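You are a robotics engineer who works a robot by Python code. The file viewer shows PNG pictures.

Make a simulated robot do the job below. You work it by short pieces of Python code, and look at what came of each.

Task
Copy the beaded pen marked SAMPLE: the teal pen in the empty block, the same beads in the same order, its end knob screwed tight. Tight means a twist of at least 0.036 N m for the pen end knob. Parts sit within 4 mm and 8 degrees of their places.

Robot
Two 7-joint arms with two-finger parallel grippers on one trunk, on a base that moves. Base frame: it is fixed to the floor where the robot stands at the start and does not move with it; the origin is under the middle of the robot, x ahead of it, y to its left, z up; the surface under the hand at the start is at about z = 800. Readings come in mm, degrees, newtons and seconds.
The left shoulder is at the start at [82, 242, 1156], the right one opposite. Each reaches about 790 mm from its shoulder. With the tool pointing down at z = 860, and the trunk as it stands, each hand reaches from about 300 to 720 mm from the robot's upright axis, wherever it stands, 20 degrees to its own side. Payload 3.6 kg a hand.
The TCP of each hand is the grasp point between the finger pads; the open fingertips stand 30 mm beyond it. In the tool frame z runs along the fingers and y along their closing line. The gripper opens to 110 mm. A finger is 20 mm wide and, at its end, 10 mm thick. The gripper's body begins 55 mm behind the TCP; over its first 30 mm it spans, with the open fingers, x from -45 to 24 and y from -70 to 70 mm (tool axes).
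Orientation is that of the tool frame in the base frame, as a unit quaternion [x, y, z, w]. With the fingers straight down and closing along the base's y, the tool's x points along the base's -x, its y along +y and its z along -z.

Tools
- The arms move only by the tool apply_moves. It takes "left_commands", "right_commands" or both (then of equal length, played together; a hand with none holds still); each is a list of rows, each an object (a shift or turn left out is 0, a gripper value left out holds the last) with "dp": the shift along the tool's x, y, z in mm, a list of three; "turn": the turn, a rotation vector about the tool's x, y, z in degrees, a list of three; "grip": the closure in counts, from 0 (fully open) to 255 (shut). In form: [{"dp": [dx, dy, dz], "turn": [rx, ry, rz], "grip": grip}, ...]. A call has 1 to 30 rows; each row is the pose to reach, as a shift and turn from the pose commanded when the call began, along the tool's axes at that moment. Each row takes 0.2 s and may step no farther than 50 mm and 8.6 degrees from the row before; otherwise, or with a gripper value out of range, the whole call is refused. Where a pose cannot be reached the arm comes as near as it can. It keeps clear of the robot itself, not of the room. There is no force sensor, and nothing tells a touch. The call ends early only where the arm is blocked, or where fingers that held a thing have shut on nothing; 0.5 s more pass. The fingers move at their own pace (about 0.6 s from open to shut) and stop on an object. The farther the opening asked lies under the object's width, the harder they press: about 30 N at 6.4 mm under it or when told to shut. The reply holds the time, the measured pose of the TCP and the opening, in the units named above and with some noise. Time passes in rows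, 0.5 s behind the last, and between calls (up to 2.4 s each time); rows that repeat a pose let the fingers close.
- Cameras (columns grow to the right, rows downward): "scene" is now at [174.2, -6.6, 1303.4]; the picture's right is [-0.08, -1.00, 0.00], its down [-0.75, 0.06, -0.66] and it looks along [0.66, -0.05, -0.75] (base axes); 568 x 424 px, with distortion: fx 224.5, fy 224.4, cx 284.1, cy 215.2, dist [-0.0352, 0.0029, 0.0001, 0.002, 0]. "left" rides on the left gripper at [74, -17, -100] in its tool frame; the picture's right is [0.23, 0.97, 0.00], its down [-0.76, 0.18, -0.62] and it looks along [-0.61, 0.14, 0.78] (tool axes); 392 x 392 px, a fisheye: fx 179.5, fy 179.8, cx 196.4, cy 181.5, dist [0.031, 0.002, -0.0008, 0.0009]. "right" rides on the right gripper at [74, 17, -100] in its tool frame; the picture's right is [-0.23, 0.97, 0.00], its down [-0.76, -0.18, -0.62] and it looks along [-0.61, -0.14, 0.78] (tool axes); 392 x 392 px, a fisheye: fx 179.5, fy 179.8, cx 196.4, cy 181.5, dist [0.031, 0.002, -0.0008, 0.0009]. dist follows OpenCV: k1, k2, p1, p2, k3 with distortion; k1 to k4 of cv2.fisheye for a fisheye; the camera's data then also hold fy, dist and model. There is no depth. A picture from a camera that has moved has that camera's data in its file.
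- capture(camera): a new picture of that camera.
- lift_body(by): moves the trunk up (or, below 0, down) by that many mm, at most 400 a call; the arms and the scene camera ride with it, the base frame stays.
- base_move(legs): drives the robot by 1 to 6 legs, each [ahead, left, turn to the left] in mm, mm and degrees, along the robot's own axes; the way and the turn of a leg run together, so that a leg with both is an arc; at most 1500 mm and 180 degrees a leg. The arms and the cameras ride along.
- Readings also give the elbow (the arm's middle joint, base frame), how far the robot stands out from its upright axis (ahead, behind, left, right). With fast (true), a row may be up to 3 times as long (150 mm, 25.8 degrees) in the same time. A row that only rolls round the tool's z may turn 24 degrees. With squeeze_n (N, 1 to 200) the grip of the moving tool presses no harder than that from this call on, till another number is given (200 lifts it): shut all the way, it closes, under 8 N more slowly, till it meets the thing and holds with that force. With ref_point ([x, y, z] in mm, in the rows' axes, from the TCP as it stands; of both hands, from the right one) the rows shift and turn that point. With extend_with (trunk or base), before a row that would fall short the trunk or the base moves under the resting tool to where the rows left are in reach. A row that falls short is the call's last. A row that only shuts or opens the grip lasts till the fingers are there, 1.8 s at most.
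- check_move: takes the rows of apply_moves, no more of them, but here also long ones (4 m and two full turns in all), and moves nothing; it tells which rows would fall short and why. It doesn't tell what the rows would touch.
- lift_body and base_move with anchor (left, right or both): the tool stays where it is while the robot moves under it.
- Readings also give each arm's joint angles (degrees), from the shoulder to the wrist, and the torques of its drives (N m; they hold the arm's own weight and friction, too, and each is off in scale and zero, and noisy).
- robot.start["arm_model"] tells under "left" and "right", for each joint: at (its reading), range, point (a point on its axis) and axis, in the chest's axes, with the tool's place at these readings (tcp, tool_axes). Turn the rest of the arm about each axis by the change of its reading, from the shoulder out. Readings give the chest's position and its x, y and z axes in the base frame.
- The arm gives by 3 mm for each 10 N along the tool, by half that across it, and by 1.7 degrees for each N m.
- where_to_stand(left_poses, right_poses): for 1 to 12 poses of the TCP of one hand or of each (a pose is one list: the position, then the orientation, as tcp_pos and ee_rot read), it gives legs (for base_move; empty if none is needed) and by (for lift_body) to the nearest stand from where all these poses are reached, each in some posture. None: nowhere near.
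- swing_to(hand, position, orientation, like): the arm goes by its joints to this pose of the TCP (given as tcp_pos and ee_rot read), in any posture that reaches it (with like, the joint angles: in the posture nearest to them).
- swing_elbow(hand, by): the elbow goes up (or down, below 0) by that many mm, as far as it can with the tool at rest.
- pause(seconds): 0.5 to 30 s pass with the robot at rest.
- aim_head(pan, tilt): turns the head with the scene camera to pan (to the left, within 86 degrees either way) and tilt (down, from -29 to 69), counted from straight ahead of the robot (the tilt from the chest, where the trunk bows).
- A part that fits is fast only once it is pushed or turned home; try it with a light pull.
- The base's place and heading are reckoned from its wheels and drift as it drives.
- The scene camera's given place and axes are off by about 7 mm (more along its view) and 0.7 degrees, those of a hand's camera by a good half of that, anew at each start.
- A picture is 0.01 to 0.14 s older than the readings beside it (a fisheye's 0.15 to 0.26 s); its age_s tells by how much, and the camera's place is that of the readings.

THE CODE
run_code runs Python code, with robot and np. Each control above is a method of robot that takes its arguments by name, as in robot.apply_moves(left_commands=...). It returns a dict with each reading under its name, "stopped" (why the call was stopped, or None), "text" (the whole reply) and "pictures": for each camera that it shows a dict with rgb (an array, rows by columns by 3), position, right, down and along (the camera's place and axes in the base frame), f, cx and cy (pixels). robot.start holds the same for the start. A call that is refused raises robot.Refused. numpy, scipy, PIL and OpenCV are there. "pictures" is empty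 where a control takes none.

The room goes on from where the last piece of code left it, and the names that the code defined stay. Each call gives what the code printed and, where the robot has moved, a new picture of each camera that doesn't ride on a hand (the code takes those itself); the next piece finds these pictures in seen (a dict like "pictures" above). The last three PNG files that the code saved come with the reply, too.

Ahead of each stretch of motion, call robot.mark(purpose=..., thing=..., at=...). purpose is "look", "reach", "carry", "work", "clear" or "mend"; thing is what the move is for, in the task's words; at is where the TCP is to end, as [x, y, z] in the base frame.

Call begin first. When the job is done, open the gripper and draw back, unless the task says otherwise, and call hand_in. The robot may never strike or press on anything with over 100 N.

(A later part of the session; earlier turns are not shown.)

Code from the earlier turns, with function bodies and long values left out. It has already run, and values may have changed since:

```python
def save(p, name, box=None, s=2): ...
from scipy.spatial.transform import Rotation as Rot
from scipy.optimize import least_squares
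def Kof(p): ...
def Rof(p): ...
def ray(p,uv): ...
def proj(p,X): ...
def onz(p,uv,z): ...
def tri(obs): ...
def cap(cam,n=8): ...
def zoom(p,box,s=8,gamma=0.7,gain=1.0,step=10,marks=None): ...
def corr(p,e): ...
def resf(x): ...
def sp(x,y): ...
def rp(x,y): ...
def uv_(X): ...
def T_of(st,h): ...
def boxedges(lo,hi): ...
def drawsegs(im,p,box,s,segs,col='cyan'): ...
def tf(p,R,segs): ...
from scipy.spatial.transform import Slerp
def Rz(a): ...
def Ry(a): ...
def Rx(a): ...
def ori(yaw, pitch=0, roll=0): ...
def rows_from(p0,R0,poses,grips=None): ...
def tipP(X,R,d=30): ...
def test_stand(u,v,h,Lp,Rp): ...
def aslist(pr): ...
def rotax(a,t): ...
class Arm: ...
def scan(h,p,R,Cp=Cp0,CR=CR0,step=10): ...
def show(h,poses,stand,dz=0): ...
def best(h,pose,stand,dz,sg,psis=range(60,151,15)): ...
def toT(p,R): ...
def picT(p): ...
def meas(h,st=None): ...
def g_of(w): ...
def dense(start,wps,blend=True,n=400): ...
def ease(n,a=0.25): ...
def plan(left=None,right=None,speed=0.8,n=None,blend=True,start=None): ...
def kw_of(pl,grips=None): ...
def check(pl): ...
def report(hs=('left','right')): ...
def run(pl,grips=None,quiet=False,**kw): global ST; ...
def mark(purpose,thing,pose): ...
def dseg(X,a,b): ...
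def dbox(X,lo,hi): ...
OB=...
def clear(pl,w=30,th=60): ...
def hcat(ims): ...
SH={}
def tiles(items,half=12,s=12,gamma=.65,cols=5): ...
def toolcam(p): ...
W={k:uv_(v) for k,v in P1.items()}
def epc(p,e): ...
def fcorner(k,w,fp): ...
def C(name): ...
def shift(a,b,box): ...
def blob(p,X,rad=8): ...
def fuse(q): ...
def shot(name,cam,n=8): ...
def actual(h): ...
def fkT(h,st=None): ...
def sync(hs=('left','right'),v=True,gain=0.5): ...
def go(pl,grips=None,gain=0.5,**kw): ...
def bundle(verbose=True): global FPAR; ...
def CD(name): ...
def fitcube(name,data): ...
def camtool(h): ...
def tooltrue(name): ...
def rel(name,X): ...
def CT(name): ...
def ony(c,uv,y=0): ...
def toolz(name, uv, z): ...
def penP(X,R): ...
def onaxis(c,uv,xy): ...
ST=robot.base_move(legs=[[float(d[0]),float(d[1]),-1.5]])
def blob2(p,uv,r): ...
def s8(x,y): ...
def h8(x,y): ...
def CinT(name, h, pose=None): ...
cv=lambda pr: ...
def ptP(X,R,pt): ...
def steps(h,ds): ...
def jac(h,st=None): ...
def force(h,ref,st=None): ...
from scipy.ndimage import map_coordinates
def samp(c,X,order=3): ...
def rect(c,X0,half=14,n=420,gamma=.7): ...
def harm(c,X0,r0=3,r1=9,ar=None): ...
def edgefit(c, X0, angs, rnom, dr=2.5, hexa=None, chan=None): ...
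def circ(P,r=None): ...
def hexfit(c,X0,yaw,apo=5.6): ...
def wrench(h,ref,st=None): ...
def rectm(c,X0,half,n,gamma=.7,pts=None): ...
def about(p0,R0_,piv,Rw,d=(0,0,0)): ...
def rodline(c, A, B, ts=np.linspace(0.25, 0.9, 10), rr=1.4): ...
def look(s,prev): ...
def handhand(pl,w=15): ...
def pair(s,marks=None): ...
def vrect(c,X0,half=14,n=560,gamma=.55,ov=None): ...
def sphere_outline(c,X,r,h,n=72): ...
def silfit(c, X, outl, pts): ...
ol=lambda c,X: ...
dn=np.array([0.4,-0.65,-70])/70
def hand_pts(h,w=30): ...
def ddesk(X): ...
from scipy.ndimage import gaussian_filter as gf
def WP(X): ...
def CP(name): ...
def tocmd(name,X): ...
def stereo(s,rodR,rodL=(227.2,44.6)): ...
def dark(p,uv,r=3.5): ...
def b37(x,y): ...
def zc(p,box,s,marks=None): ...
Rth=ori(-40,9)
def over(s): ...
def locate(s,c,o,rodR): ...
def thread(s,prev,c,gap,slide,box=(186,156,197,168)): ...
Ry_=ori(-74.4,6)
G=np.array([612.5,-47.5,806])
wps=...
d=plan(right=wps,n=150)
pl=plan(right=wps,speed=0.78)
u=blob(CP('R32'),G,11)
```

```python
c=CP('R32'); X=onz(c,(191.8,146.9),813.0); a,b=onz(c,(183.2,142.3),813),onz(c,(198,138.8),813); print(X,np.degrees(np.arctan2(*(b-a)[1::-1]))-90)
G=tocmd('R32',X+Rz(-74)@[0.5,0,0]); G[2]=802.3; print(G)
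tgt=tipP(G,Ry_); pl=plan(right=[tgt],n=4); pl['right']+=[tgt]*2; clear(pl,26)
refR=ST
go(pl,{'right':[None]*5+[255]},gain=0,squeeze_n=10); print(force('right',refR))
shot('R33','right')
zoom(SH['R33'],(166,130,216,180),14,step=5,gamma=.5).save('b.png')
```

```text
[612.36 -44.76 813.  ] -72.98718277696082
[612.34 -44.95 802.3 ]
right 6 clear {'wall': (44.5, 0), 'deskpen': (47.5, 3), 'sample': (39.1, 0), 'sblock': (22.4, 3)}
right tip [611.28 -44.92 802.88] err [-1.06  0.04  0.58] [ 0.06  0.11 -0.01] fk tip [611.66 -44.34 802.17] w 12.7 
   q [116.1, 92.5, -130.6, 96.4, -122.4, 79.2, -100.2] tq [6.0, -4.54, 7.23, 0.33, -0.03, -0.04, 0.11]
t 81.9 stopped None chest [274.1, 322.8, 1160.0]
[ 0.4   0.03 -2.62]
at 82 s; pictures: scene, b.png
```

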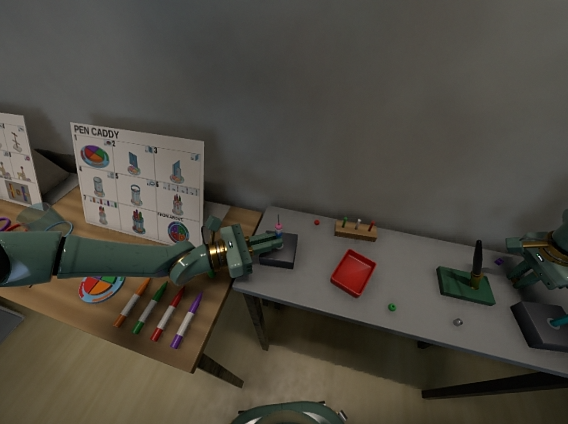

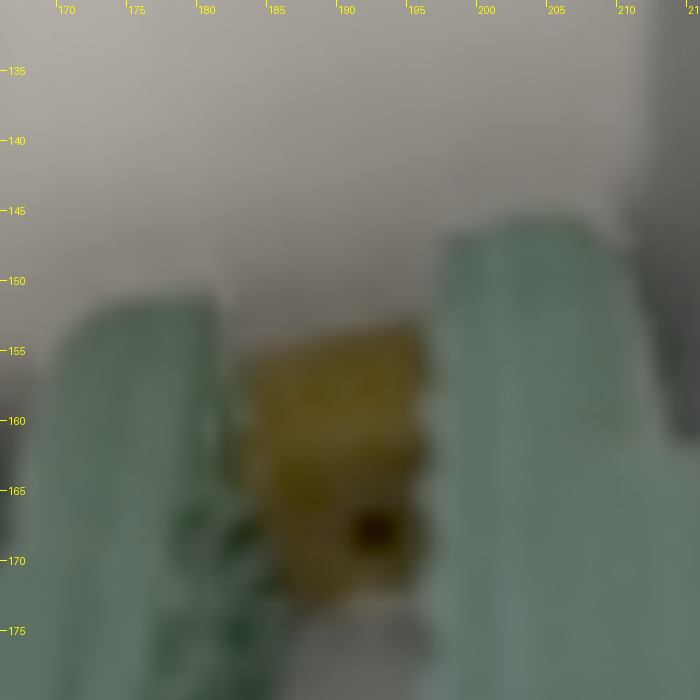

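```python
top=toolz('R33',(192.7,167.8),812.0); Rth=ori(-40,6); BB=top+Rth.T@[0,0,-13]; print(top,BB)
RODC=np.array([548.2,527.2,950.9])
tgt=ptP(RODC+[0,0,15],Rth,BB)
wps=[tipP((613,-45,885),Ry_),tipP((620,-22,965),Ry_),tipP((636,230,992),ori(-55,6)),ptP(RODC+[10,-35,32],Rth,BB),tgt]
d=plan(right=wps,n=150); clear(d,13); handhand(d,13)
pl=plan(right=wps,speed=0.75); pl['right']+=[tgt]; r=robot.check_move(**kw_of(pl)); print(r['text'],len(pl['right']))
assert r['text'].startswith('every')
mark('carry','yellow bead onto the pen',ptP(RODC+[0,0,-28],Rth,BB))
go(pl,gain=0)
c,o=over('34')
```

```text
[-4.69 -0.4  21.31] [-3.33 -0.4  34.24]
right 150 clear {'wall': (25.4, 79), 'deskpen': (39.8, 68), 'sample': (39.6, 4), 'sblock': (28.7, 1), 'rod': (18.5, 149)}
hand-hand 89.8 149
every row is in reach 26
right tip [546.55 532.56 968.86] err [ 0.97  2.63 -0.92] [-0.03  0.13  0.07] fk tip [546.8  530.64 968.39] w 12.7 
   q [109.4, 11.2, -96.2, 88.5, -120.2, 109.9, -78.5] tq [15.69, 1.03, 8.26, -0.6, 0.0, -0.07, 0.05]
t 87.3 stopped None chest [274.3, 322.0, 1158.2]
left moved px [0.3  0.03] rod px [-0.14 -0.17]
at 87 s; pictures: scene, a.png
```

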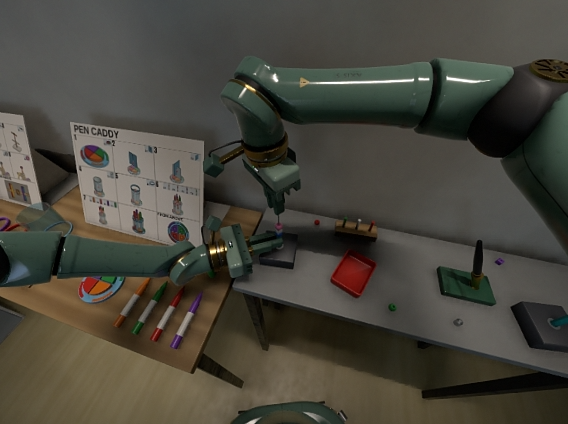

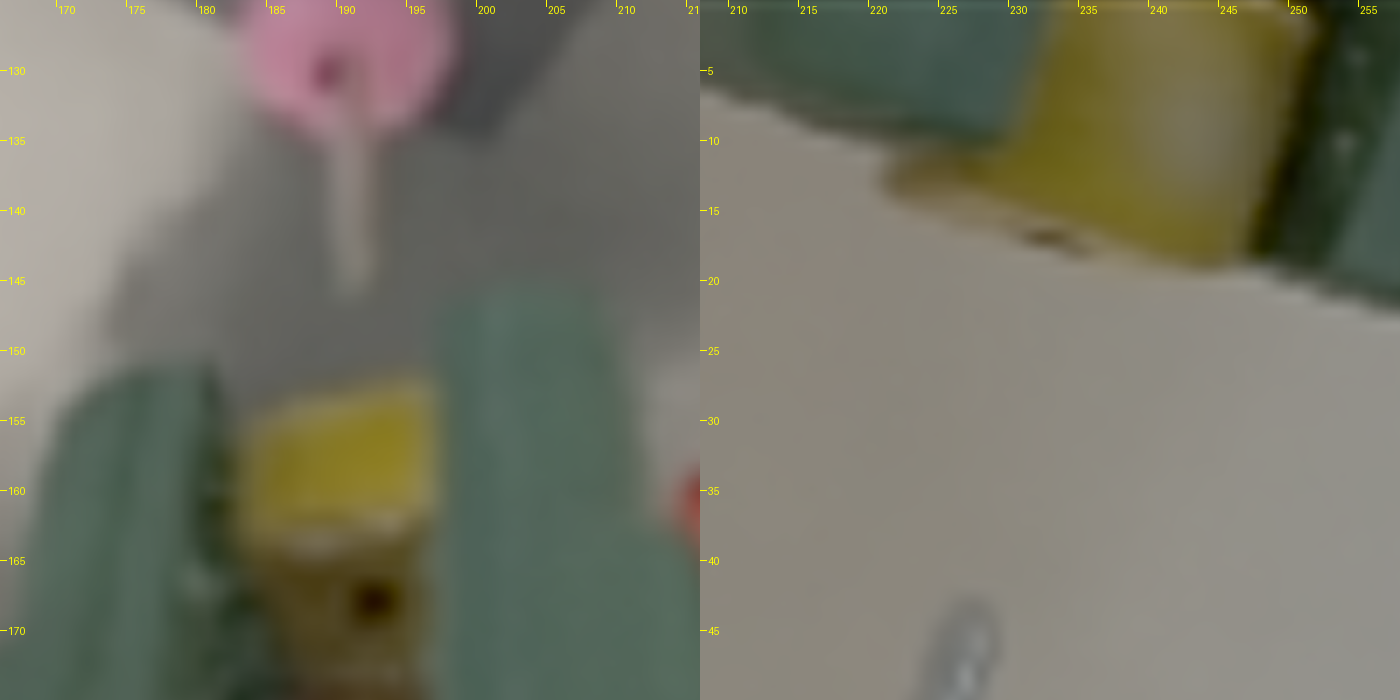

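```python
cR,cL,T=locate('34',c,o,(191.2,144.8))
B=onaxis(cL,(233.4,16.6),T); print('bottom by L',B-T,onaxis(cL,(220.5,12.8),T)-T,onaxis(cL,(246.5,18),T)-T)
f=Rz(-40)@[1,0,0.]
print('top hole by R',onz(cR,(192.7,167.8),B[2]+13)-T,'front bottom edge',(onz(cR,(190,153.1),B[2])-T)@f+6.1)
p,R=toolcam(SH['R34']); print(R.T@(onz(cR,(192.7,167.8),B[2]+13)-cR['position'])+camtool('right')[0])
hcat([vrect(cL,T+[0,0,14],18,640),rectm(cR,np.r_[T[:2],B[2]+13],16,640,.5)]).save('a.png')
```

```text
fix [-0.1   3.89 -2.85 -0.07 -0.68  0.69] res [ 0.56 -3.25  0.89 -3.75 -1.29  2.1  -1.43  2.57  0.36  2.29]
bottom by L [ 1.11  0.62 18.42] [ 7.57  4.91 18.52] [-5.56 -2.69 19.97]
top hole by R [ 1.13  0.36 31.42] front bottom edge 0.16674564065985464
[-5.35 -2.46 22.69]
at 87 s; pictures: a.png
```

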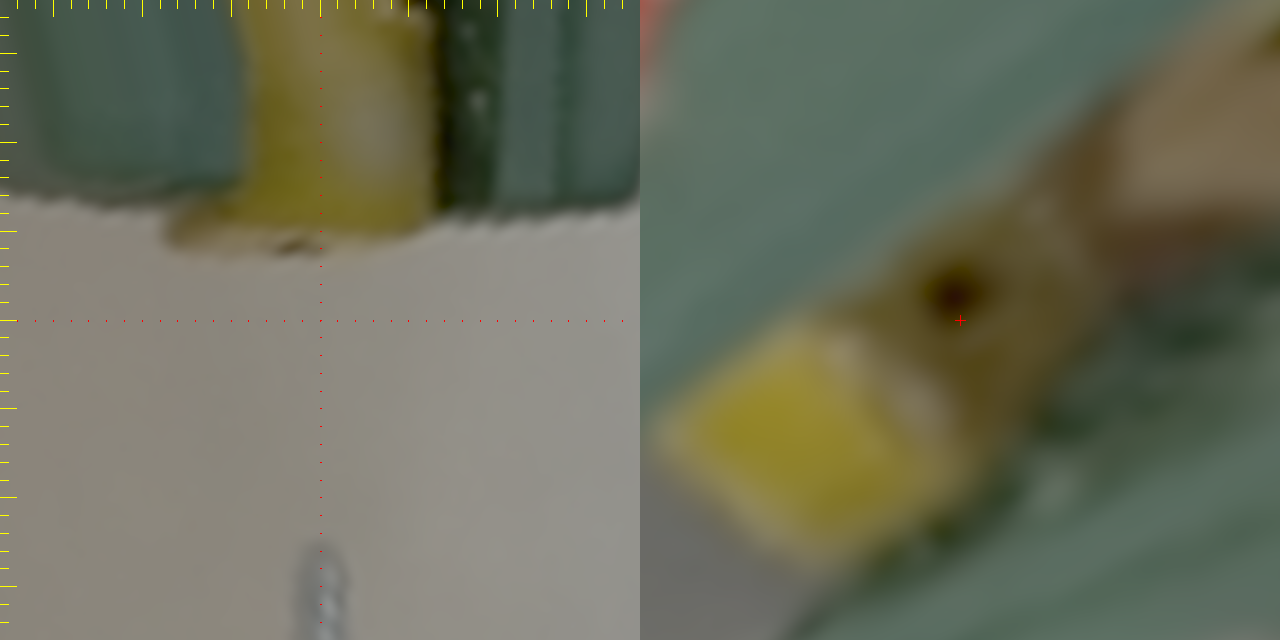

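```python
def locate2(s,rodR=None,c=None,extra=None):
    c=c or C('R'+s); c1=c
    if rodR is not None: c1=locate(s,c,{},rodR)[0]
    a=gf(c['frgb'].mean(2),1.2)-gf(c['frgb'].mean(2),3); U_=proj(c1,[W['scr%d'%i] for i in range(4)])
    b=gf(c['frgb'].mean(2),(1.2,1.2))-gf(c['frgb'].mean(2),(1.2,4))
    sc=[(map_coordinates(b,[U_[:,1]+dy,U_[:,0]+dx],order=1).sum(),dx,dy) for dx in np.arange(-5,5.1,.5) for dy in np.arange(-5,5.1,.5)]; _,dx,dy=min(sc)
    o={'scr%d'%i:dark(c,U_[i]+[dx,dy]) for i in range(4)}
    p,R=tooltrue('L25'); T=p+R@[87.3,-.15,16.6]; X=[W[k] for k in o]; U_=list(o.values())
    if rodR is not None: X.append(T); U_.append(rodR)
    f=lambda e:np.r_[(proj(corr(c,e),X)-U_).ravel()/.3,e/[1.5,1.5,1.5,.12,.12,.12]]
    sol=least_squares(f,np.zeros(6),loss='soft_l1'); print('fix',sol.x,'res',sol.fun[:-6]*.3)
    cL=CD('L25'); cL['frgb']=SH['L'+s]['frgb']
    return corr(c,sol.x),cL,T
cR,cL,T=locate2('34',(191.2,144.8))
X=onz(cR,(192.7,167.8),B[2]+13)
print('top hole by R',X-T,'front bottom edge',(onz(cR,(190,153.1),B[2])-T)@f+6.1,(X-T)@f)
print(camtool('right')[1]@Rof(cR).T@(X-cR['position'])+camtool('right')[0])
```

```text
fix [-1.25  4.54  0.87 -0.2  -0.05 -0.02] res [-0.11  0.4 ]
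fix [-1.22  5.12  0.94 -0.04 -0.03  0.06] res [ 0.31 -0.16  0.2   0.08 -0.13 -0.69 -0.11  0.2  -0.25  0.33]
top hole by R [ 2.73 -0.86 31.42] front bottom edge 2.4415001969415853 2.6463869569038803
[-4.34 -0.3  20.77]
at 87 s; pictures: none, as the robot has not moved
```

```python
go(steps('right',[(-0.8,-1.0,-1.5),(-1.1,-1.4,-2.5),(-1.1,-1.4,-2.6)]),gain=0)
c,o=over('35')
```

```text
right tip [545.32 530.13 965.42] err [ 0.84  1.61 -1.75] [0.17 0.14 0.18] fk tip [545.77 528.61 965.99] w 12.7 
   q [109.1, 11.6, -96.2, 89.2, -120.4, 109.7, -78.1] tq [15.76, 0.27, 7.88, -0.73, -0.05, -0.01, 0.08]
t 88.1 stopped None chest [274.2, 321.9, 1158.2]
left moved px [0.23 0.  ] rod px [-0.13 -0.05]
at 88 s; pictures: scene, a.png
```

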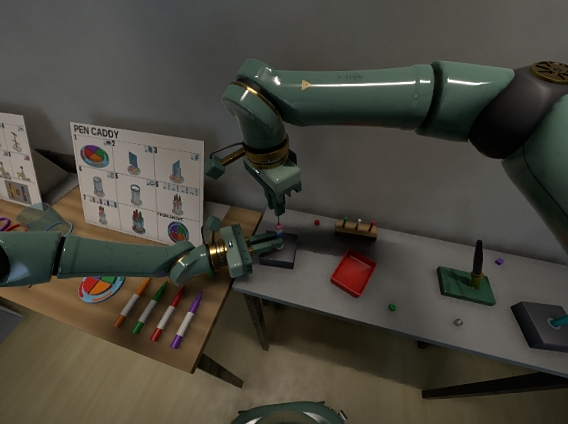

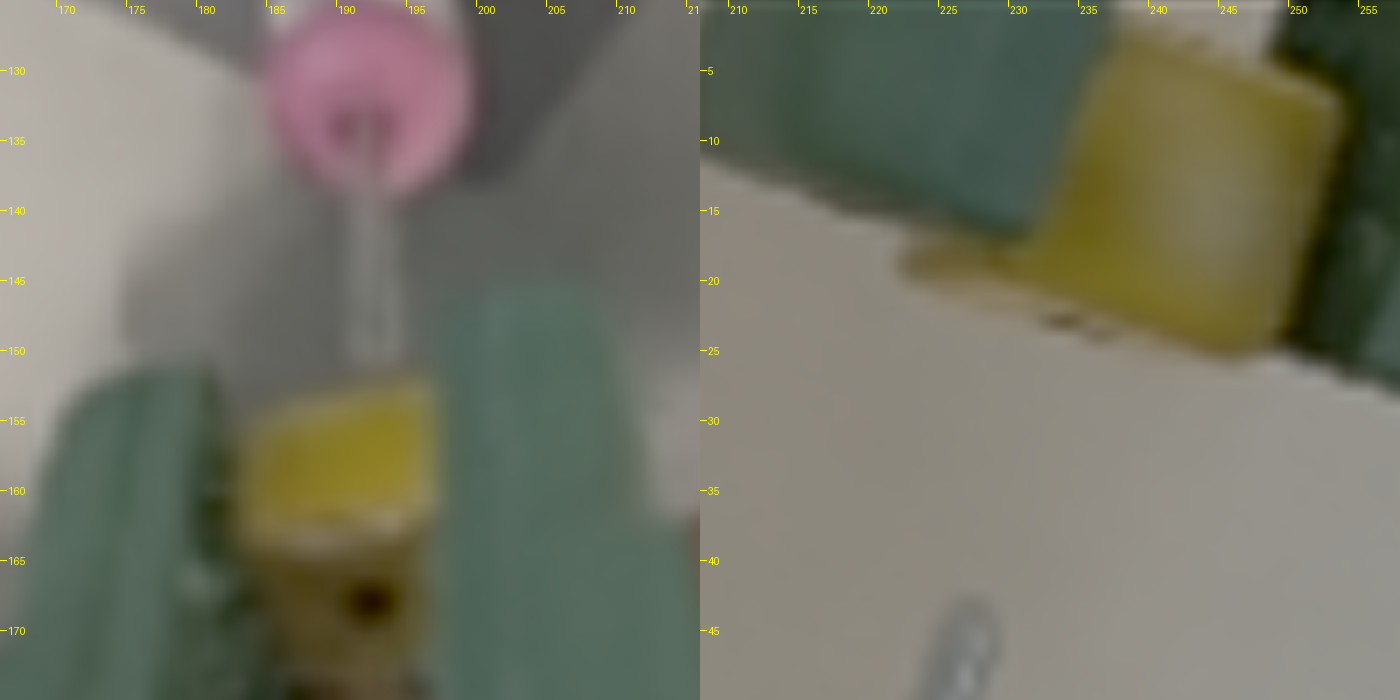

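```python
cR,cL,T=locate2('35',(192.9,149.6))
B=onaxis(cL,(235.3,23.1),T); print('bottom by L',B-T,(onaxis(cL,(222,19),T)+onaxis(cL,(249,24.5),T))/2-T)
X=onz(cR,(192.5,167.9),B[2]+13)
print('top hole by R',X-T,'front bottom edge',(onz(cR,(190,153.2),B[2])-T)@f+6.1,(X-T)@f)
print(camtool('right')[1]@Rof(cR).T@(X-cR['position'])+camtool('right')[0])
```

```text
fix [-0.65  1.58  0.27 -0.07 -0.03 -0.01] res [-0.05  0.14]
fix [-0.69  2.12 -1.95 -0.   -0.01 -0.01] res [ 0.14 -0.06 -0.24  0.03  0.29 -0.44 -0.23  0.14  0.    0.19]
bottom by L [-0.77 -0.41 14.79] [-0.9   0.1  15.74]
top hole by R [-0.61  0.15 27.79] front bottom edge -0.7706804029732641 -0.5654888051372688
[-4.47 -0.51 20.89]
at 88 s; pictures: none, as the robot has not moved
```

```python
ok=thread('36','35',(0.8,-0.15),13.5,21,(186,156,196,171))
print(ok)
Rg=ori(-20,6); G=np.array([475.5,250,806])
for yaw,pitch in((-40,6),(-20,6),(-40,0),(-20,0)):
    Rg=ori(yaw,pitch)
    wps=[tipP((556,522,968),Rth),tipP((490,290,915),Rg),tipP((G[0],G[1],860),Rg),tipP((G[0],G[1],802),Rg)]
    d=plan(right=wps,n=100); clear(d,28); handhand(d,28); check(plan(right=wps))
```

```text
right tip [546.3  528.94 947.92] err [ 1.02  0.57 -0.35] [0.13 0.14 0.18] fk tip [546.3  527.94 946.88] w 12.7 
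   q [107.1, 11.7, -97.1, 89.5, -121.4, 107.8, -76.9] tq [16.1, 0.19, 7.8, -0.67, -0.11, -0.02, 0.09]
t 89.8 stopped None chest [274.2, 321.9, 1158.2]
F [ 0.2  -0.04  0.17]
bead in hand [ 0.01 -0.01]
right tip [545.64 529.88 926.48] err [ 0.25  1.71 -0.79] [0.06 0.11 0.21] fk tip [545.5  529.25 926.45] w 27.6 
   q [103.5, 11.6, -96.8, 89.3, -124.5, 107.2, -76.3] tq [16.32, -0.1, 7.94, -0.09, 0.01, 0.04, 0.13]
t 91.5 stopped None chest [273.6, 322.9, 1160.7]
True
right 100 clear {'rod': (11.2, 19), 'beads': (22.2, 0), 'tray': (-4.7, 99)}
hand-hand 48.6 0
every row is in reach
right 100 clear {'rod': (11.0, 19), 'beads': (22.3, 0), 'tray': (-3.7, 99)}
hand-hand 48.6 0
every row is in reach
right 100 clear {'rod': (11.2, 19), 'beads': (22.3, 0), 'tray': (-3.6, 88)}
hand-hand 48.6 0
every row is in reach
right 100 clear {'rod': (11.1, 19), 'beads': (22.3, 0), 'tray': (-3.2, 99)}
hand-hand 48.6 0
every row is in reach
at 92 s; pictures: scene, a.png
```

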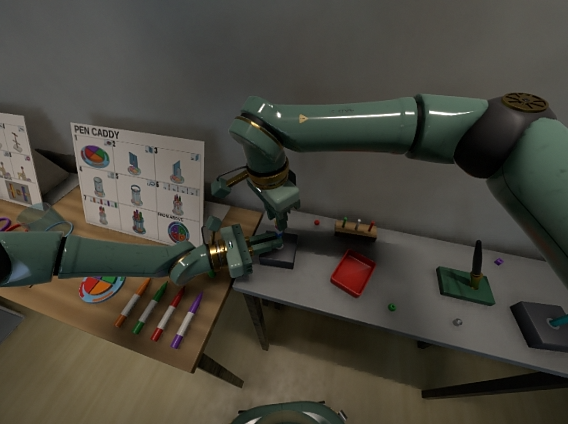

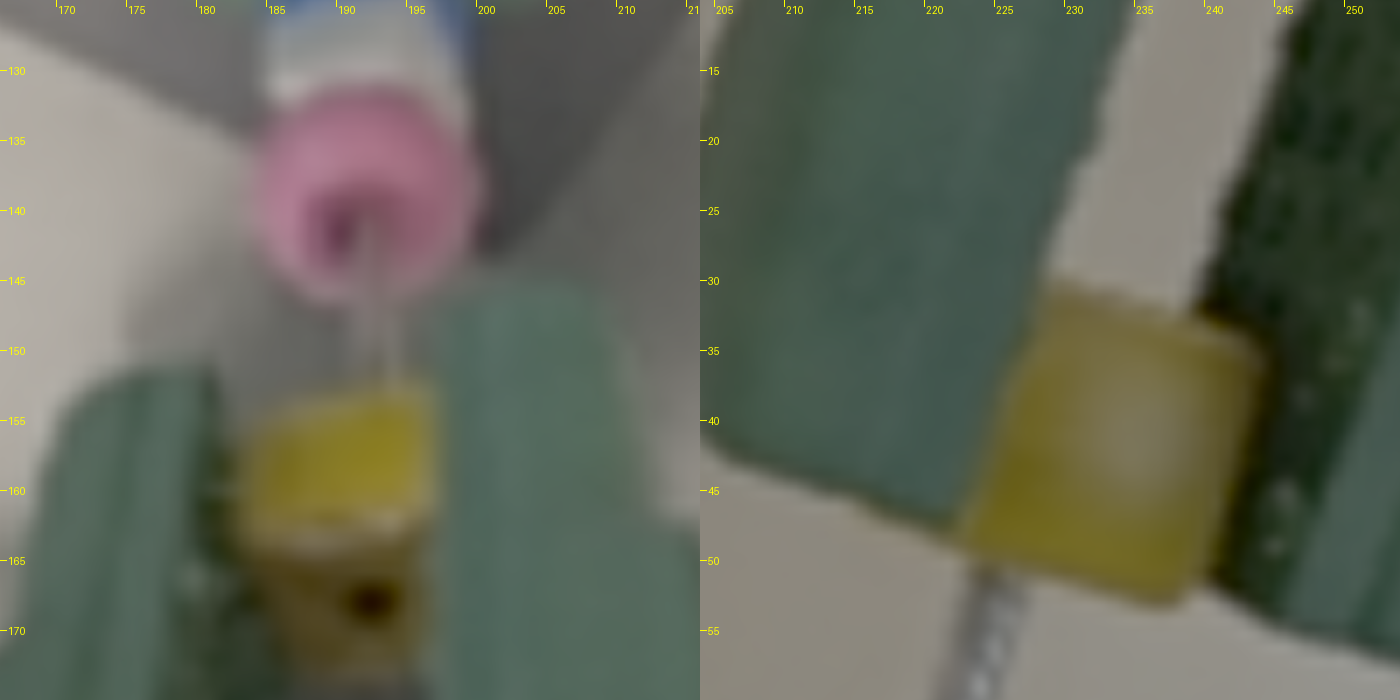

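```python
TR=np.array([onz(CD('R8'),h8(*p),822)[:2] for p in((414,185),(572,114),(642,314),(503,362))],np.float32); print(TR)
def dtray(X):
    d=np.min([dseg(np.c_[X[:,:2],0*X[:,0]],np.r_[TR[i],0],np.r_[TR[(i+1)%4],0]) for i in range(4)],0); return np.hypot(d,np.maximum(X[:,2]-825,0))
OB['tray']=dtray
Rg=ori(-30,6)
wps=[tipP((555,523,970),Rth),tipP((545,480,972),Rth),tipP((487,280,905),Rg),tipP((G[0],G[1],858),Rg),tipP((G[0],G[1],826),Rg)]
d=plan(right=wps+[tipP((G[0],G[1],802),Rg)],n=100); clear(d,28); handhand(d,28)
pl=plan(right=wps,speed=0.6); pl['right']+=[pl['right'][-1]]; r=robot.check_move(**kw_of(pl)); print(r['text'],len(pl['right']))
assert r['text'].startswith('every') and min(dtray(hand_pts('right',28)@R.T+p).min() for p,R in d['right'])>10
mark('reach','green bead',tipP((G[0],G[1],802),Rg))
go(pl,gain=0.3)
shot('R37','right'); shot('L37','left')
hcat([zoom(SH['R37'],(20,20,280,220),3.3,step=20),zoom(SH['L37'],(160,30,260,160),5,step=20)]).save('a.png')
u=blob(CP('R37'),G,10); u2=proj(CP('R37'),WP(W['knob'])); print(u)
hcat([zoom(SH['R37'],(u[0]-20,u[1]-20,u[0]+20,u[1]+20),16,step=5,marks=[u]),zoom(SH['R37'],(u2[0]-16,u2[1]-16,u2[0]+16,u2[1]+16),20,step=5,marks=[u2])]).save('b.png')
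```

```text
[[475.51 319.8 ]
 [502.   392.01]
 [594.23 354.96]
 [567.98 286.05]]
right 100 clear {'rod': (11.8, 12), 'beads': (22.3, 0), 'tray': (33.0, 99)}
hand-hand 48.6 0
every row is in reach 18
right tip [476.37 250.36 826.1 ] err [0.87 0.36 0.1 ] [ 0.11 -0.11  0.24] fk tip [475.29 249.5  826.2 ] w 27.6 
   q [95.5, 63.3, -113.5, 140.1, -145.8, 93.7, -76.2] tq [8.69, 1.17, 5.8, 2.26, -0.04, -0.03, 0.03]
t 95.3 stopped None chest [273.5, 322.8, 1160.7]
[191.04 142.65]
at 95 s; pictures: scene, a.png, b.png
```

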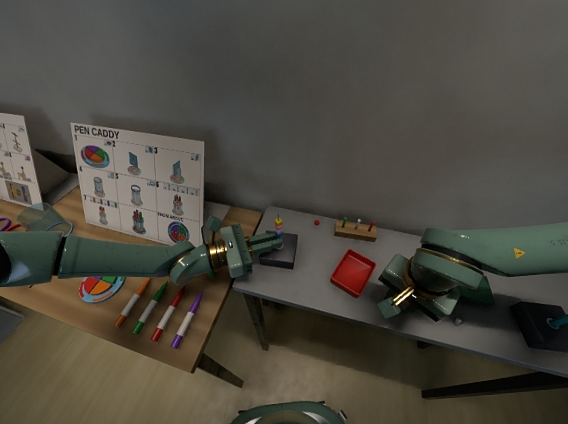

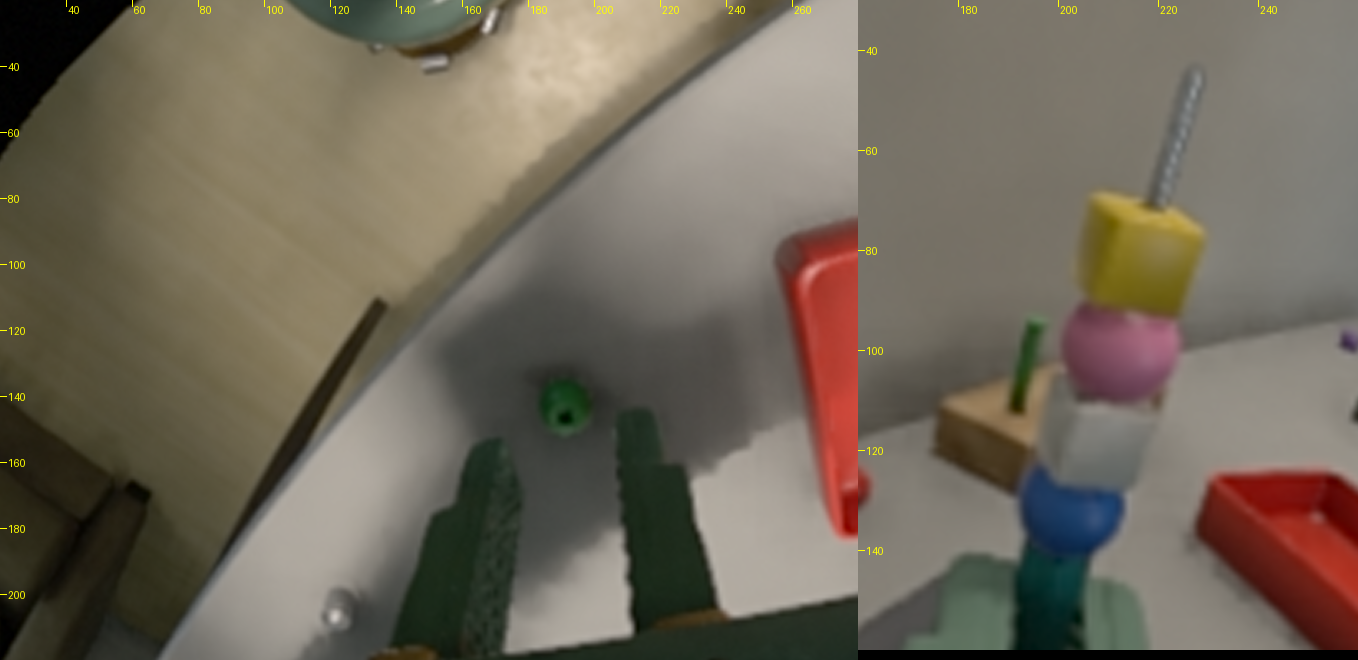

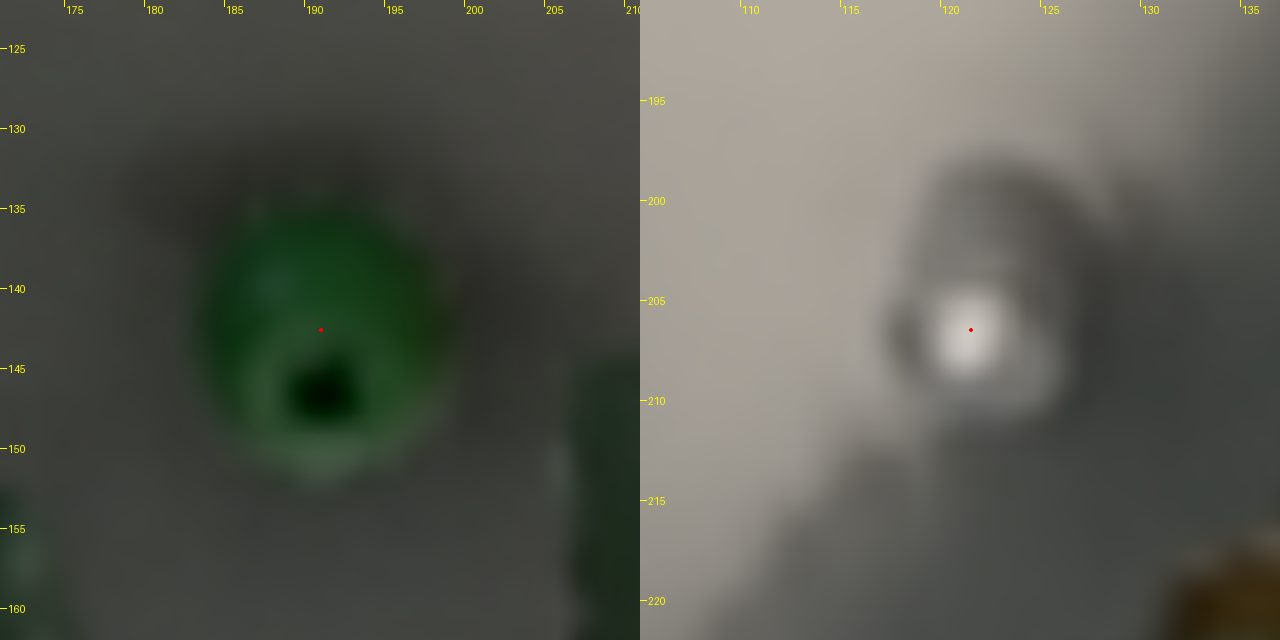

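```python
c=CP('R37'); X=onz(c,(191.3,143.0),804.0); print(X)
G=tocmd('R37',X+Rz(-30)@[1.0,0,0]); G[2]=801.6; print(G)
tgt=tipP(G,Rg); pl=plan(right=[tgt],n=4); pl['right']+=[tgt]*2; clear(pl,26)
refR=ST
go(pl,{'right':[None]*5+[255]},gain=0,squeeze_n=10); print(force('right',refR))
shot('R38','right'); u2=proj(CP('R38'),WP(W['knob']))
hcat([zoom(SH['R38'],(166,130,216,180),14,step=5,gamma=.5),zoom(SH['R38'],(u2[0]-16,u2[1]-16,u2[0]+16,u2[1]+16),20,step=5,marks=[u2])]).save('b.png')
```

```text
[474.98 250.69 804.  ]
[475.21 249.91 801.6 ]
right 6 clear {'tray': (34.2, 5)}
right tip [475.75 251.16 801.14] err [ 0.54  1.25 -0.46] [-0.02 -0.31 -0.17] fk tip [474.49 250.19 801.4 ] w 14.9 
   q [91.6, 61.7, -114.7, 137.7, -149.2, 91.2, -73.9] tq [7.34, 0.36, 4.46, 2.75, 0.13, -0.07, 0.16]
t 97.9 stopped None chest [273.4, 322.9, 1160.7]
[-1.31  0.68 -4.14]
at 98 s; pictures: scene, b.png
```

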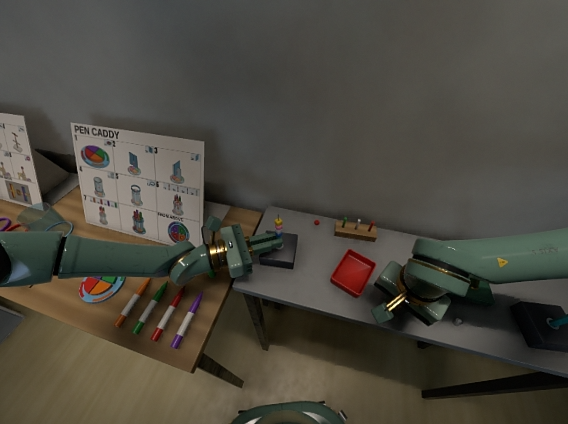

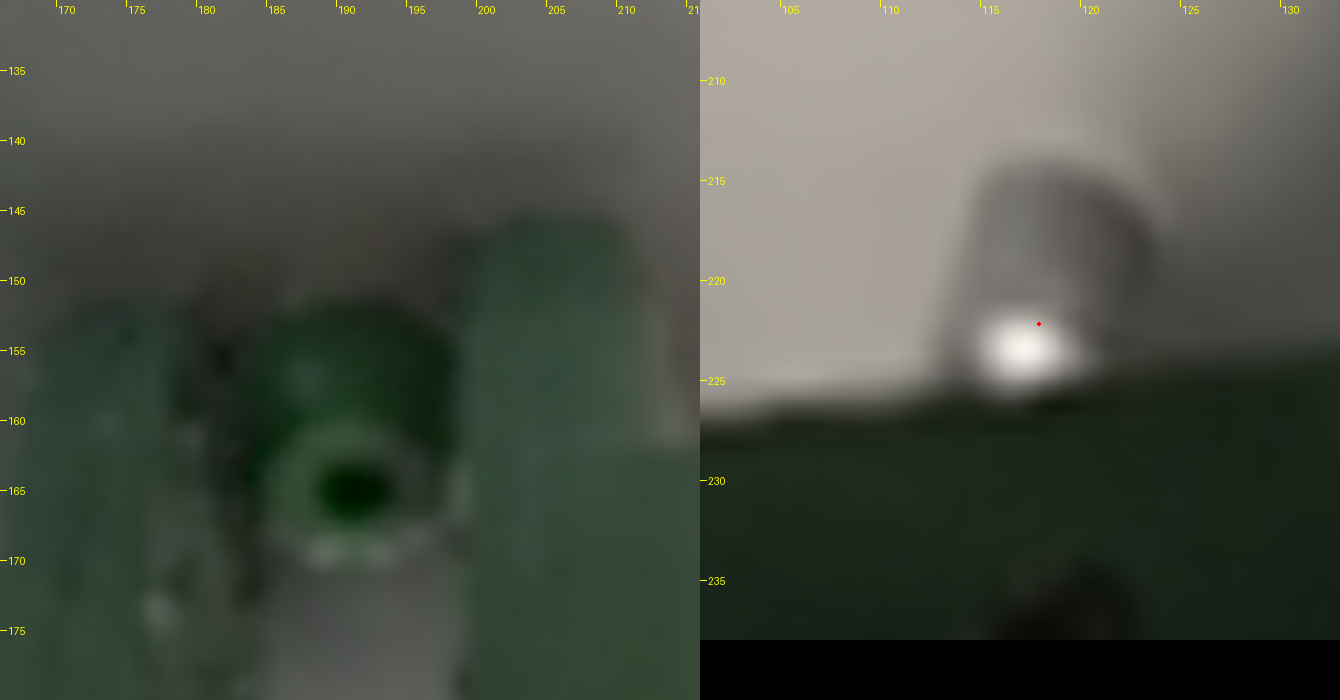

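```python
def soft(pl,h='right'):
    ps=pl[h]; (a,Ra),(b,Rb)=ps[-2],ps[-1]; S_=Slerp([0,1],Rot.from_matrix([Ra,Rb]))
    pl[h]=ps[:-1]+[(a+t*(b-a),S_(t).as_matrix()) for t in(.72,.96,1)]; return pl
top=toolz('R38',(191.3,165.0),812.0); Rth=ori(-40,6); BB=top+Rth.T@[0,0,-13.4]; print(top,BB)
RODC=np.array([548.2,526.6,950.4])
tgt=ptP(RODC+[0,0,14],Rth,BB)
wps=[tipP((476,252,860),Rg),tipP((489,285,908),Rg),ptP(RODC+[-5,-50,27],Rth,BB),tgt]
d=plan(right=wps,n=150); clear(d,15); handhand(d,15)
pl=soft(plan(right=wps,speed=0.6)); r=robot.check_move(**kw_of(pl)); print(r['text'],len(pl['right']))
assert r['text'].startswith('every')
mark('carry','green bead onto the pen',ptP(RODC+[0,0,-16],Rth,BB))
go(pl,gain=0)
c,o=over('39')
```

```text
[-0.28 -0.45 19.11] [ 1.12 -0.45 32.43]
right 150 clear {'tray': (39.4, 8), 'rod': (15.7, 141), 'beads': (57.9, 149)}
hand-hand 87.8 149
every row is in reach 19
right tip [548.73 527.2  965.29] err [-0.41  0.82 -1.65] [-0.13 -0.01 -0.08] fk tip [547.96 526.45 966.16] w 14.8 
   q [108.8, 12.0, -96.4, 89.2, -120.7, 109.7, -78.4] tq [16.71, 0.31, 8.13, -0.79, 0.0, 0.01, 0.05]
t 101.9 stopped None chest [273.6, 322.9, 1160.6]
left moved px [ 0.24 -0.06] rod px [-0.04 -0.1 ]
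at 102 s; pictures: scene, a.png
```

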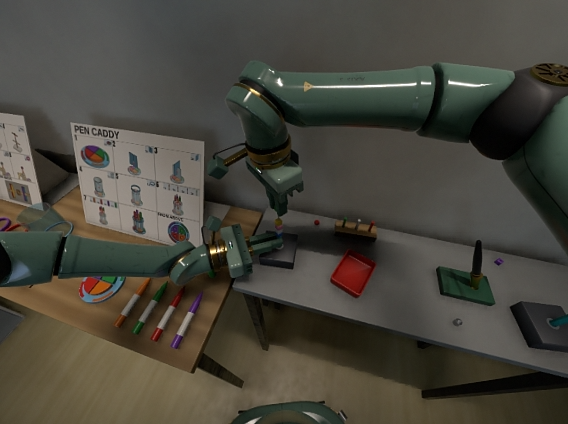

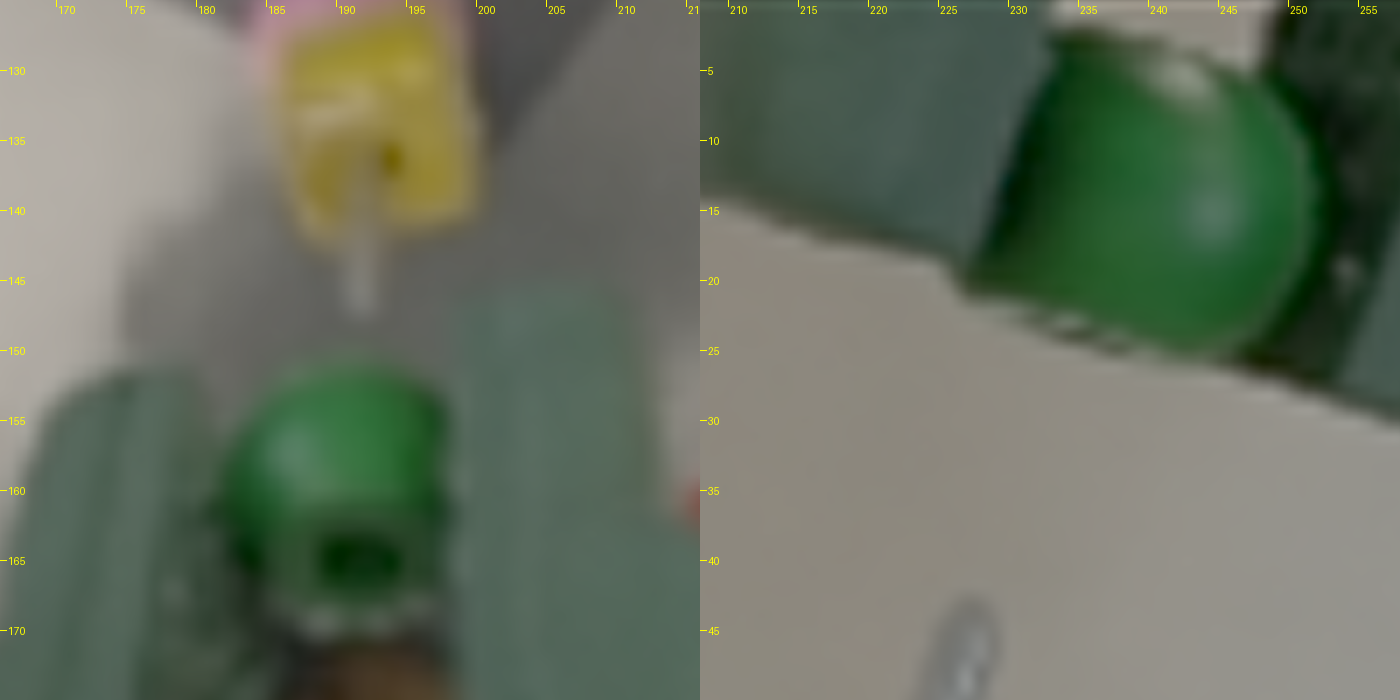

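```python
cR,cL,T=locate2('39',(191.8,146.4))
B=onaxis(cL,(234.6,23.3),T); print('bottom by L',B-T,'top',onaxis(cL,(240.8,3.2),T)-T)
X=onz(cR,(191.7,165.0),B[2]+13.2); X2=onz(cR,(191.4,160.3),B[2]+6.6)
print('top hole by R',X-T,'centre',X2-T)
print(camtool('right')[1]@Rof(cR).T@(X-cR['position'])+camtool('right')[0])
```

```text
fix [-0.62  1.08  0.2  -0.05 -0.03 -0.01] res [-0.05  0.09]
fix [-1.15  1.33 -0.3  -0.01  0.01 -0.16] res [ 0.14 -0.01 -2.33  0.13 -0.93 -0.72  0.19  0.18  0.51  0.04]
bottom by L [-0.46 -0.25 14.55] top [-0.47 -0.26 28.  ]
top hole by R [-0.45 -0.1  27.75] centre [-0.53 -0.48 21.15]
[-0.04 -0.03 18.61]
at 102 s; pictures: none, as the robot has not moved
```

```python
ok=thread('40','39',(0.45,0.2),13.0,11); print(ok)
Gk=np.array([476.5,116,806])
for yaw in(-90,-60,-30,0,30):
    Rk=ori(yaw,0)
    wps=[tipP((554,523,970),Rth),tipP((545,480,972),Rth),tipP((480,190,900),Rk),tipP((Gk[0],Gk[1],850),Rk),tipP((Gk[0],Gk[1],802),Rk)]
    d=plan(right=wps,n=100); print(yaw); clear(d,28); check(plan(right=wps))
hcat([rectm(CD('R5'),np.r_[W['knob'][:2],812],12,450,1),rectm(CD('L6'),np.r_[W['knob'][:2],813],12,450,1),rectm(CP('R38'),np.r_[WP(W['knob'])[:2],801],12,450,1)]).save('b.png')
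print(ST['text'])
```

```text
right tip [549.68 527.45 947.96] err [ 0.09  0.86 -0.58] [-0.06  0.05 -0.07] fk tip [549.09 527.77 949.09] w 14.9 
   q [106.9, 11.8, -97.1, 88.9, -121.6, 108.0, -77.4] tq [16.29, 0.15, 8.08, -0.46, -0.3, -0.19, 0.1]
t 103.5 stopped None chest [273.6, 322.9, 1160.7]
F [ 0.82  0.96 -1.11]
bead in hand [-0.03  0.1 ]
right tip [550.49 528.79 936.24] err [ 0.83  2.31 -1.3 ] [-0.15  0.13 -0.09] fk tip [550.47 527.42 936.57] w 28.1 
   q [105.6, 11.8, -97.7, 88.7, -122.2, 106.8, -76.9] tq [16.15, 0.26, 8.1, 0.03, -0.09, 0.01, 0.11]
t 105.2 stopped None chest [273.7, 322.9, 1160.6]
True
-90
right 100 clear {'rod': (11.4, 0), 'beads': (31.2, 0), 'deskpen': (29.6, 99), 'deskbase': (27.7, 99)}
every row is in reach
-60
right 100 clear {'rod': (11.4, 0), 'beads': (31.2, 0), 'deskpen': (26.0, 98), 'deskbase': (24.2, 99)}
every row is in reach
-30
right 100 clear {'rod': (11.4, 0), 'beads': (31.2, 0), 'deskpen': (39.9, 99), 'deskbase': (29.7, 99)}
every row is in reach
0
right 100 clear {'rod': (11.4, 0), 'beads': (31.2, 0), 'deskpen': (40.7, 99), 'deskbase': (42.6, 99)}
every row is in reach
30
right 100 clear {'rod': (11.4, 0), 'beads': (31.4, 0), 'deskpen': (39.1, 73), 'deskbase': (29.7, 99)}
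every row is in reach
t: 105.2
left_tcp_pos: [700.6, 309.0, 864.6]
left_ee_rot: [0.585, -0.455, 0.529, 0.413]
left_grip_width: 10.0
left_joint angles: [85.1, 31.4, -122.8, 93.7, -102.3, -37.9, 12.0]
left_joint torques: [12.71, 0.13, 5.19, 1.12, 0.06, -0.57, 0.09]
left_elbow: [569.7, 699.1, 1071.0]
right_tcp_pos: [708.6, 289.6, 966.4]
right_ee_rot: [0.514, 0.856, -0.029, 0.045]
right_grip_width: 28.1
right_joint angles: [105.6, 11.8, -97.7, 88.7, -122.2, 106.8, -76.9]
right_joint torques: [16.15, 0.26, 8.1, 0.03, -0.09, 0.01, 0.11]
right_elbow: [596.6, 35.8, 1185.6]
right joints allow a turn about the tool's z of: [270.0, -100.0]
trunk travel left (down, up): [-273.0, 490.0]
robot x, y, heading: [216.4, 321.9, -1.5]
stands out: [556.0, 299.0, 461.0, 338.0]
chest position: [273.7, 322.9, 1160.6]
chest axes: [[0.9847, -0.0242, -0.1726], [0.0246, 0.9997, -0.0001], [0.1725, -0.0042, 0.985]]
head pan, tilt: [-4.6, 48.9]
at 105 s; pictures: scene, a.png, b.png
```

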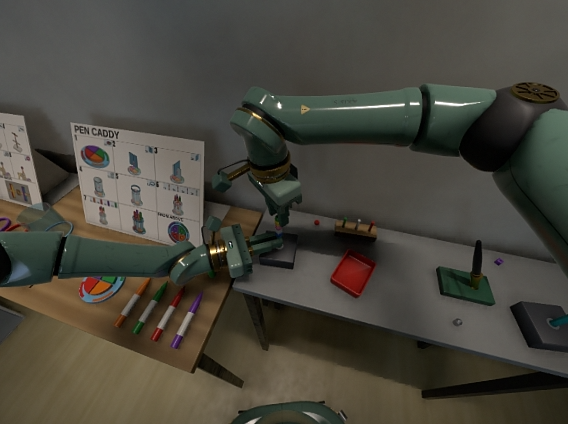

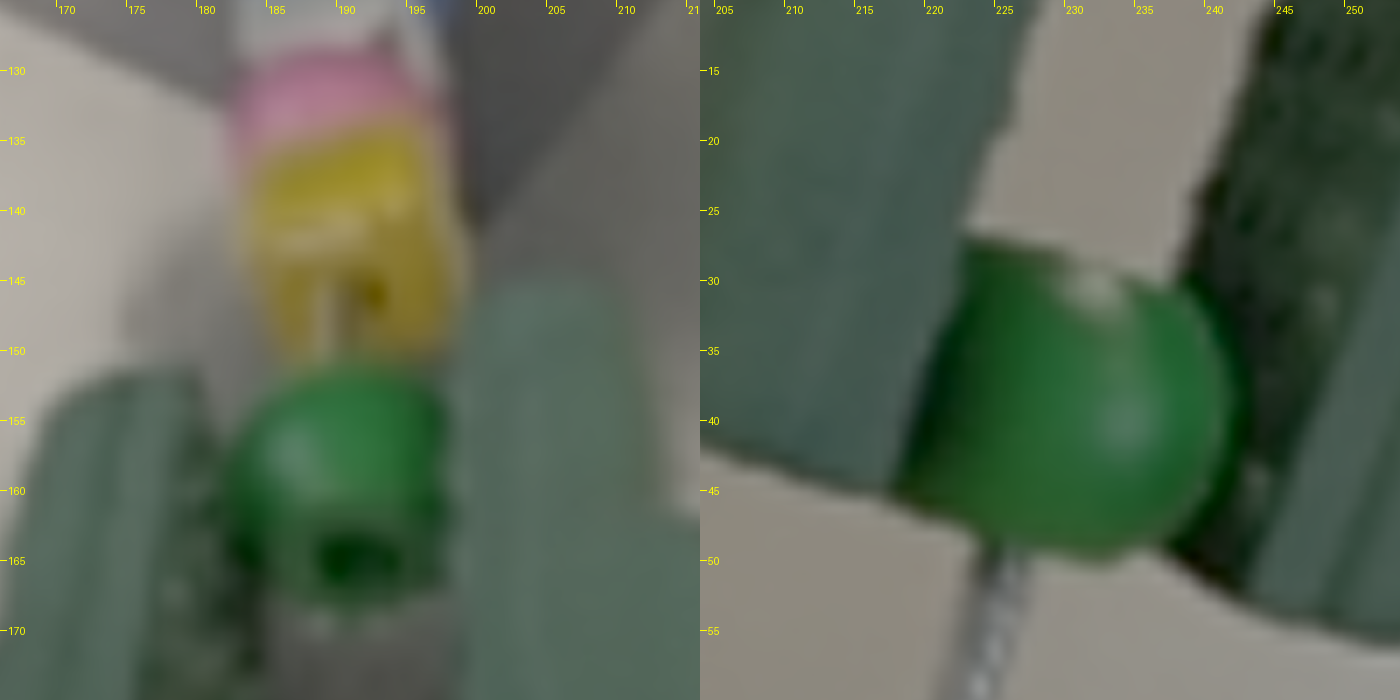

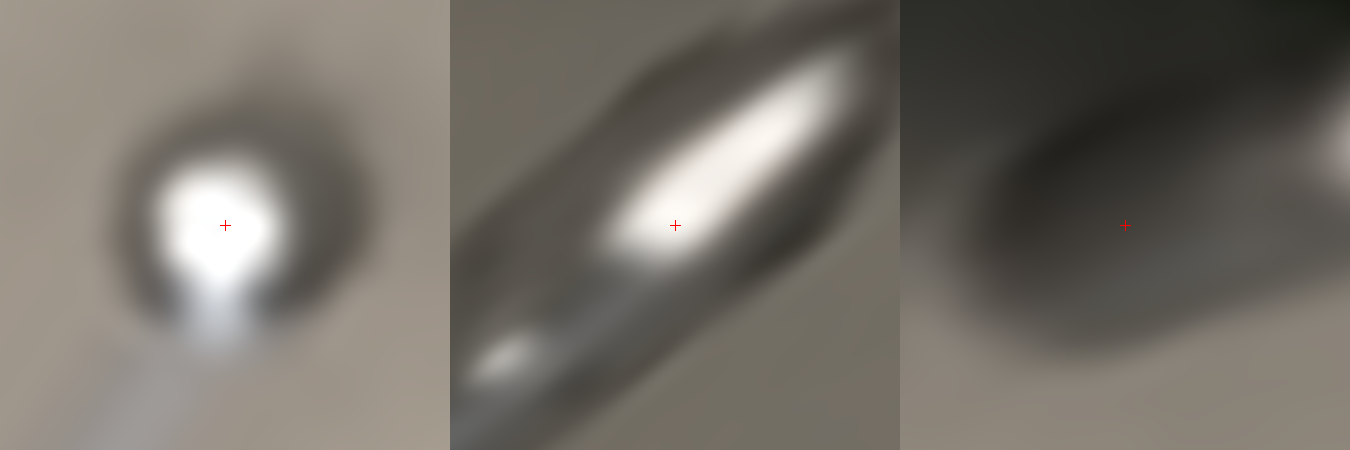

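```python
OB['beads']=lambda X:dseg(X,(548,526,880),(548,526.5,938))-9
Rk=ori(20,0)
wps=[tipP((553,524,970),Rth),tipP((545,480,972),ori(-35,5)),tipP((480,190,900),ori(10,0)),tipP((Gk[0],Gk[1],856),Rk),tipP((Gk[0],Gk[1],824),Rk)]
d=plan(right=wps,n=100); clear(d,28); handhand(d,28)
pl=soft(plan(right=wps,speed=0.65)); r=robot.check_move(**kw_of(pl)); print(r['text'],len(pl['right']))
assert r['text'].startswith('every')
mark('reach','pen end knob',tipP((Gk[0],Gk[1],804),Rk))
go(pl,gain=0.3)
shot('R41','right'); shot('L41','left')
hcat([zoom(SH['R41'],(20,20,280,220),3.3,step=20),zoom(SH['L41'],(160,30,260,160),5,step=20)]).save('a.png')
u=proj(CP('R41'),WP(W['knob'])); print(u)
cL['frgb']=SH['L41']['frgb']
hcat([zoom(SH['R41'],(u[0]-20,u[1]-20,u[0]+20,u[1]+20),16,step=5,marks=[u]),vrect(cL,T+[0,0,-6],16,640)]).save('b.png')
```

```text
right 100 clear {'rod': (11.4, 0), 'beads': (4.0, 0), 'deskpen': (39.2, 92), 'deskbase': (39.9, 99)}
hand-hand 59.4 0
every row is in reach 22
right tip [475.82 117.59 823.71] err [-0.68  1.59 -0.29] [-0.28  0.25 -0.28] fk tip [475.33 116.98 823.94] w 28.1 
   q [101.0, 95.9, -118.5, 137.3, -135.9, 85.8, -159.4] tq [4.35, 0.29, 6.17, 2.16, 0.0, 0.06, 0.06]
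t 109.8 stopped None chest [273.4, 322.8, 1160.6]
[189.57 150.22]
at 110 s; pictures: scene, a.png, b.png
```

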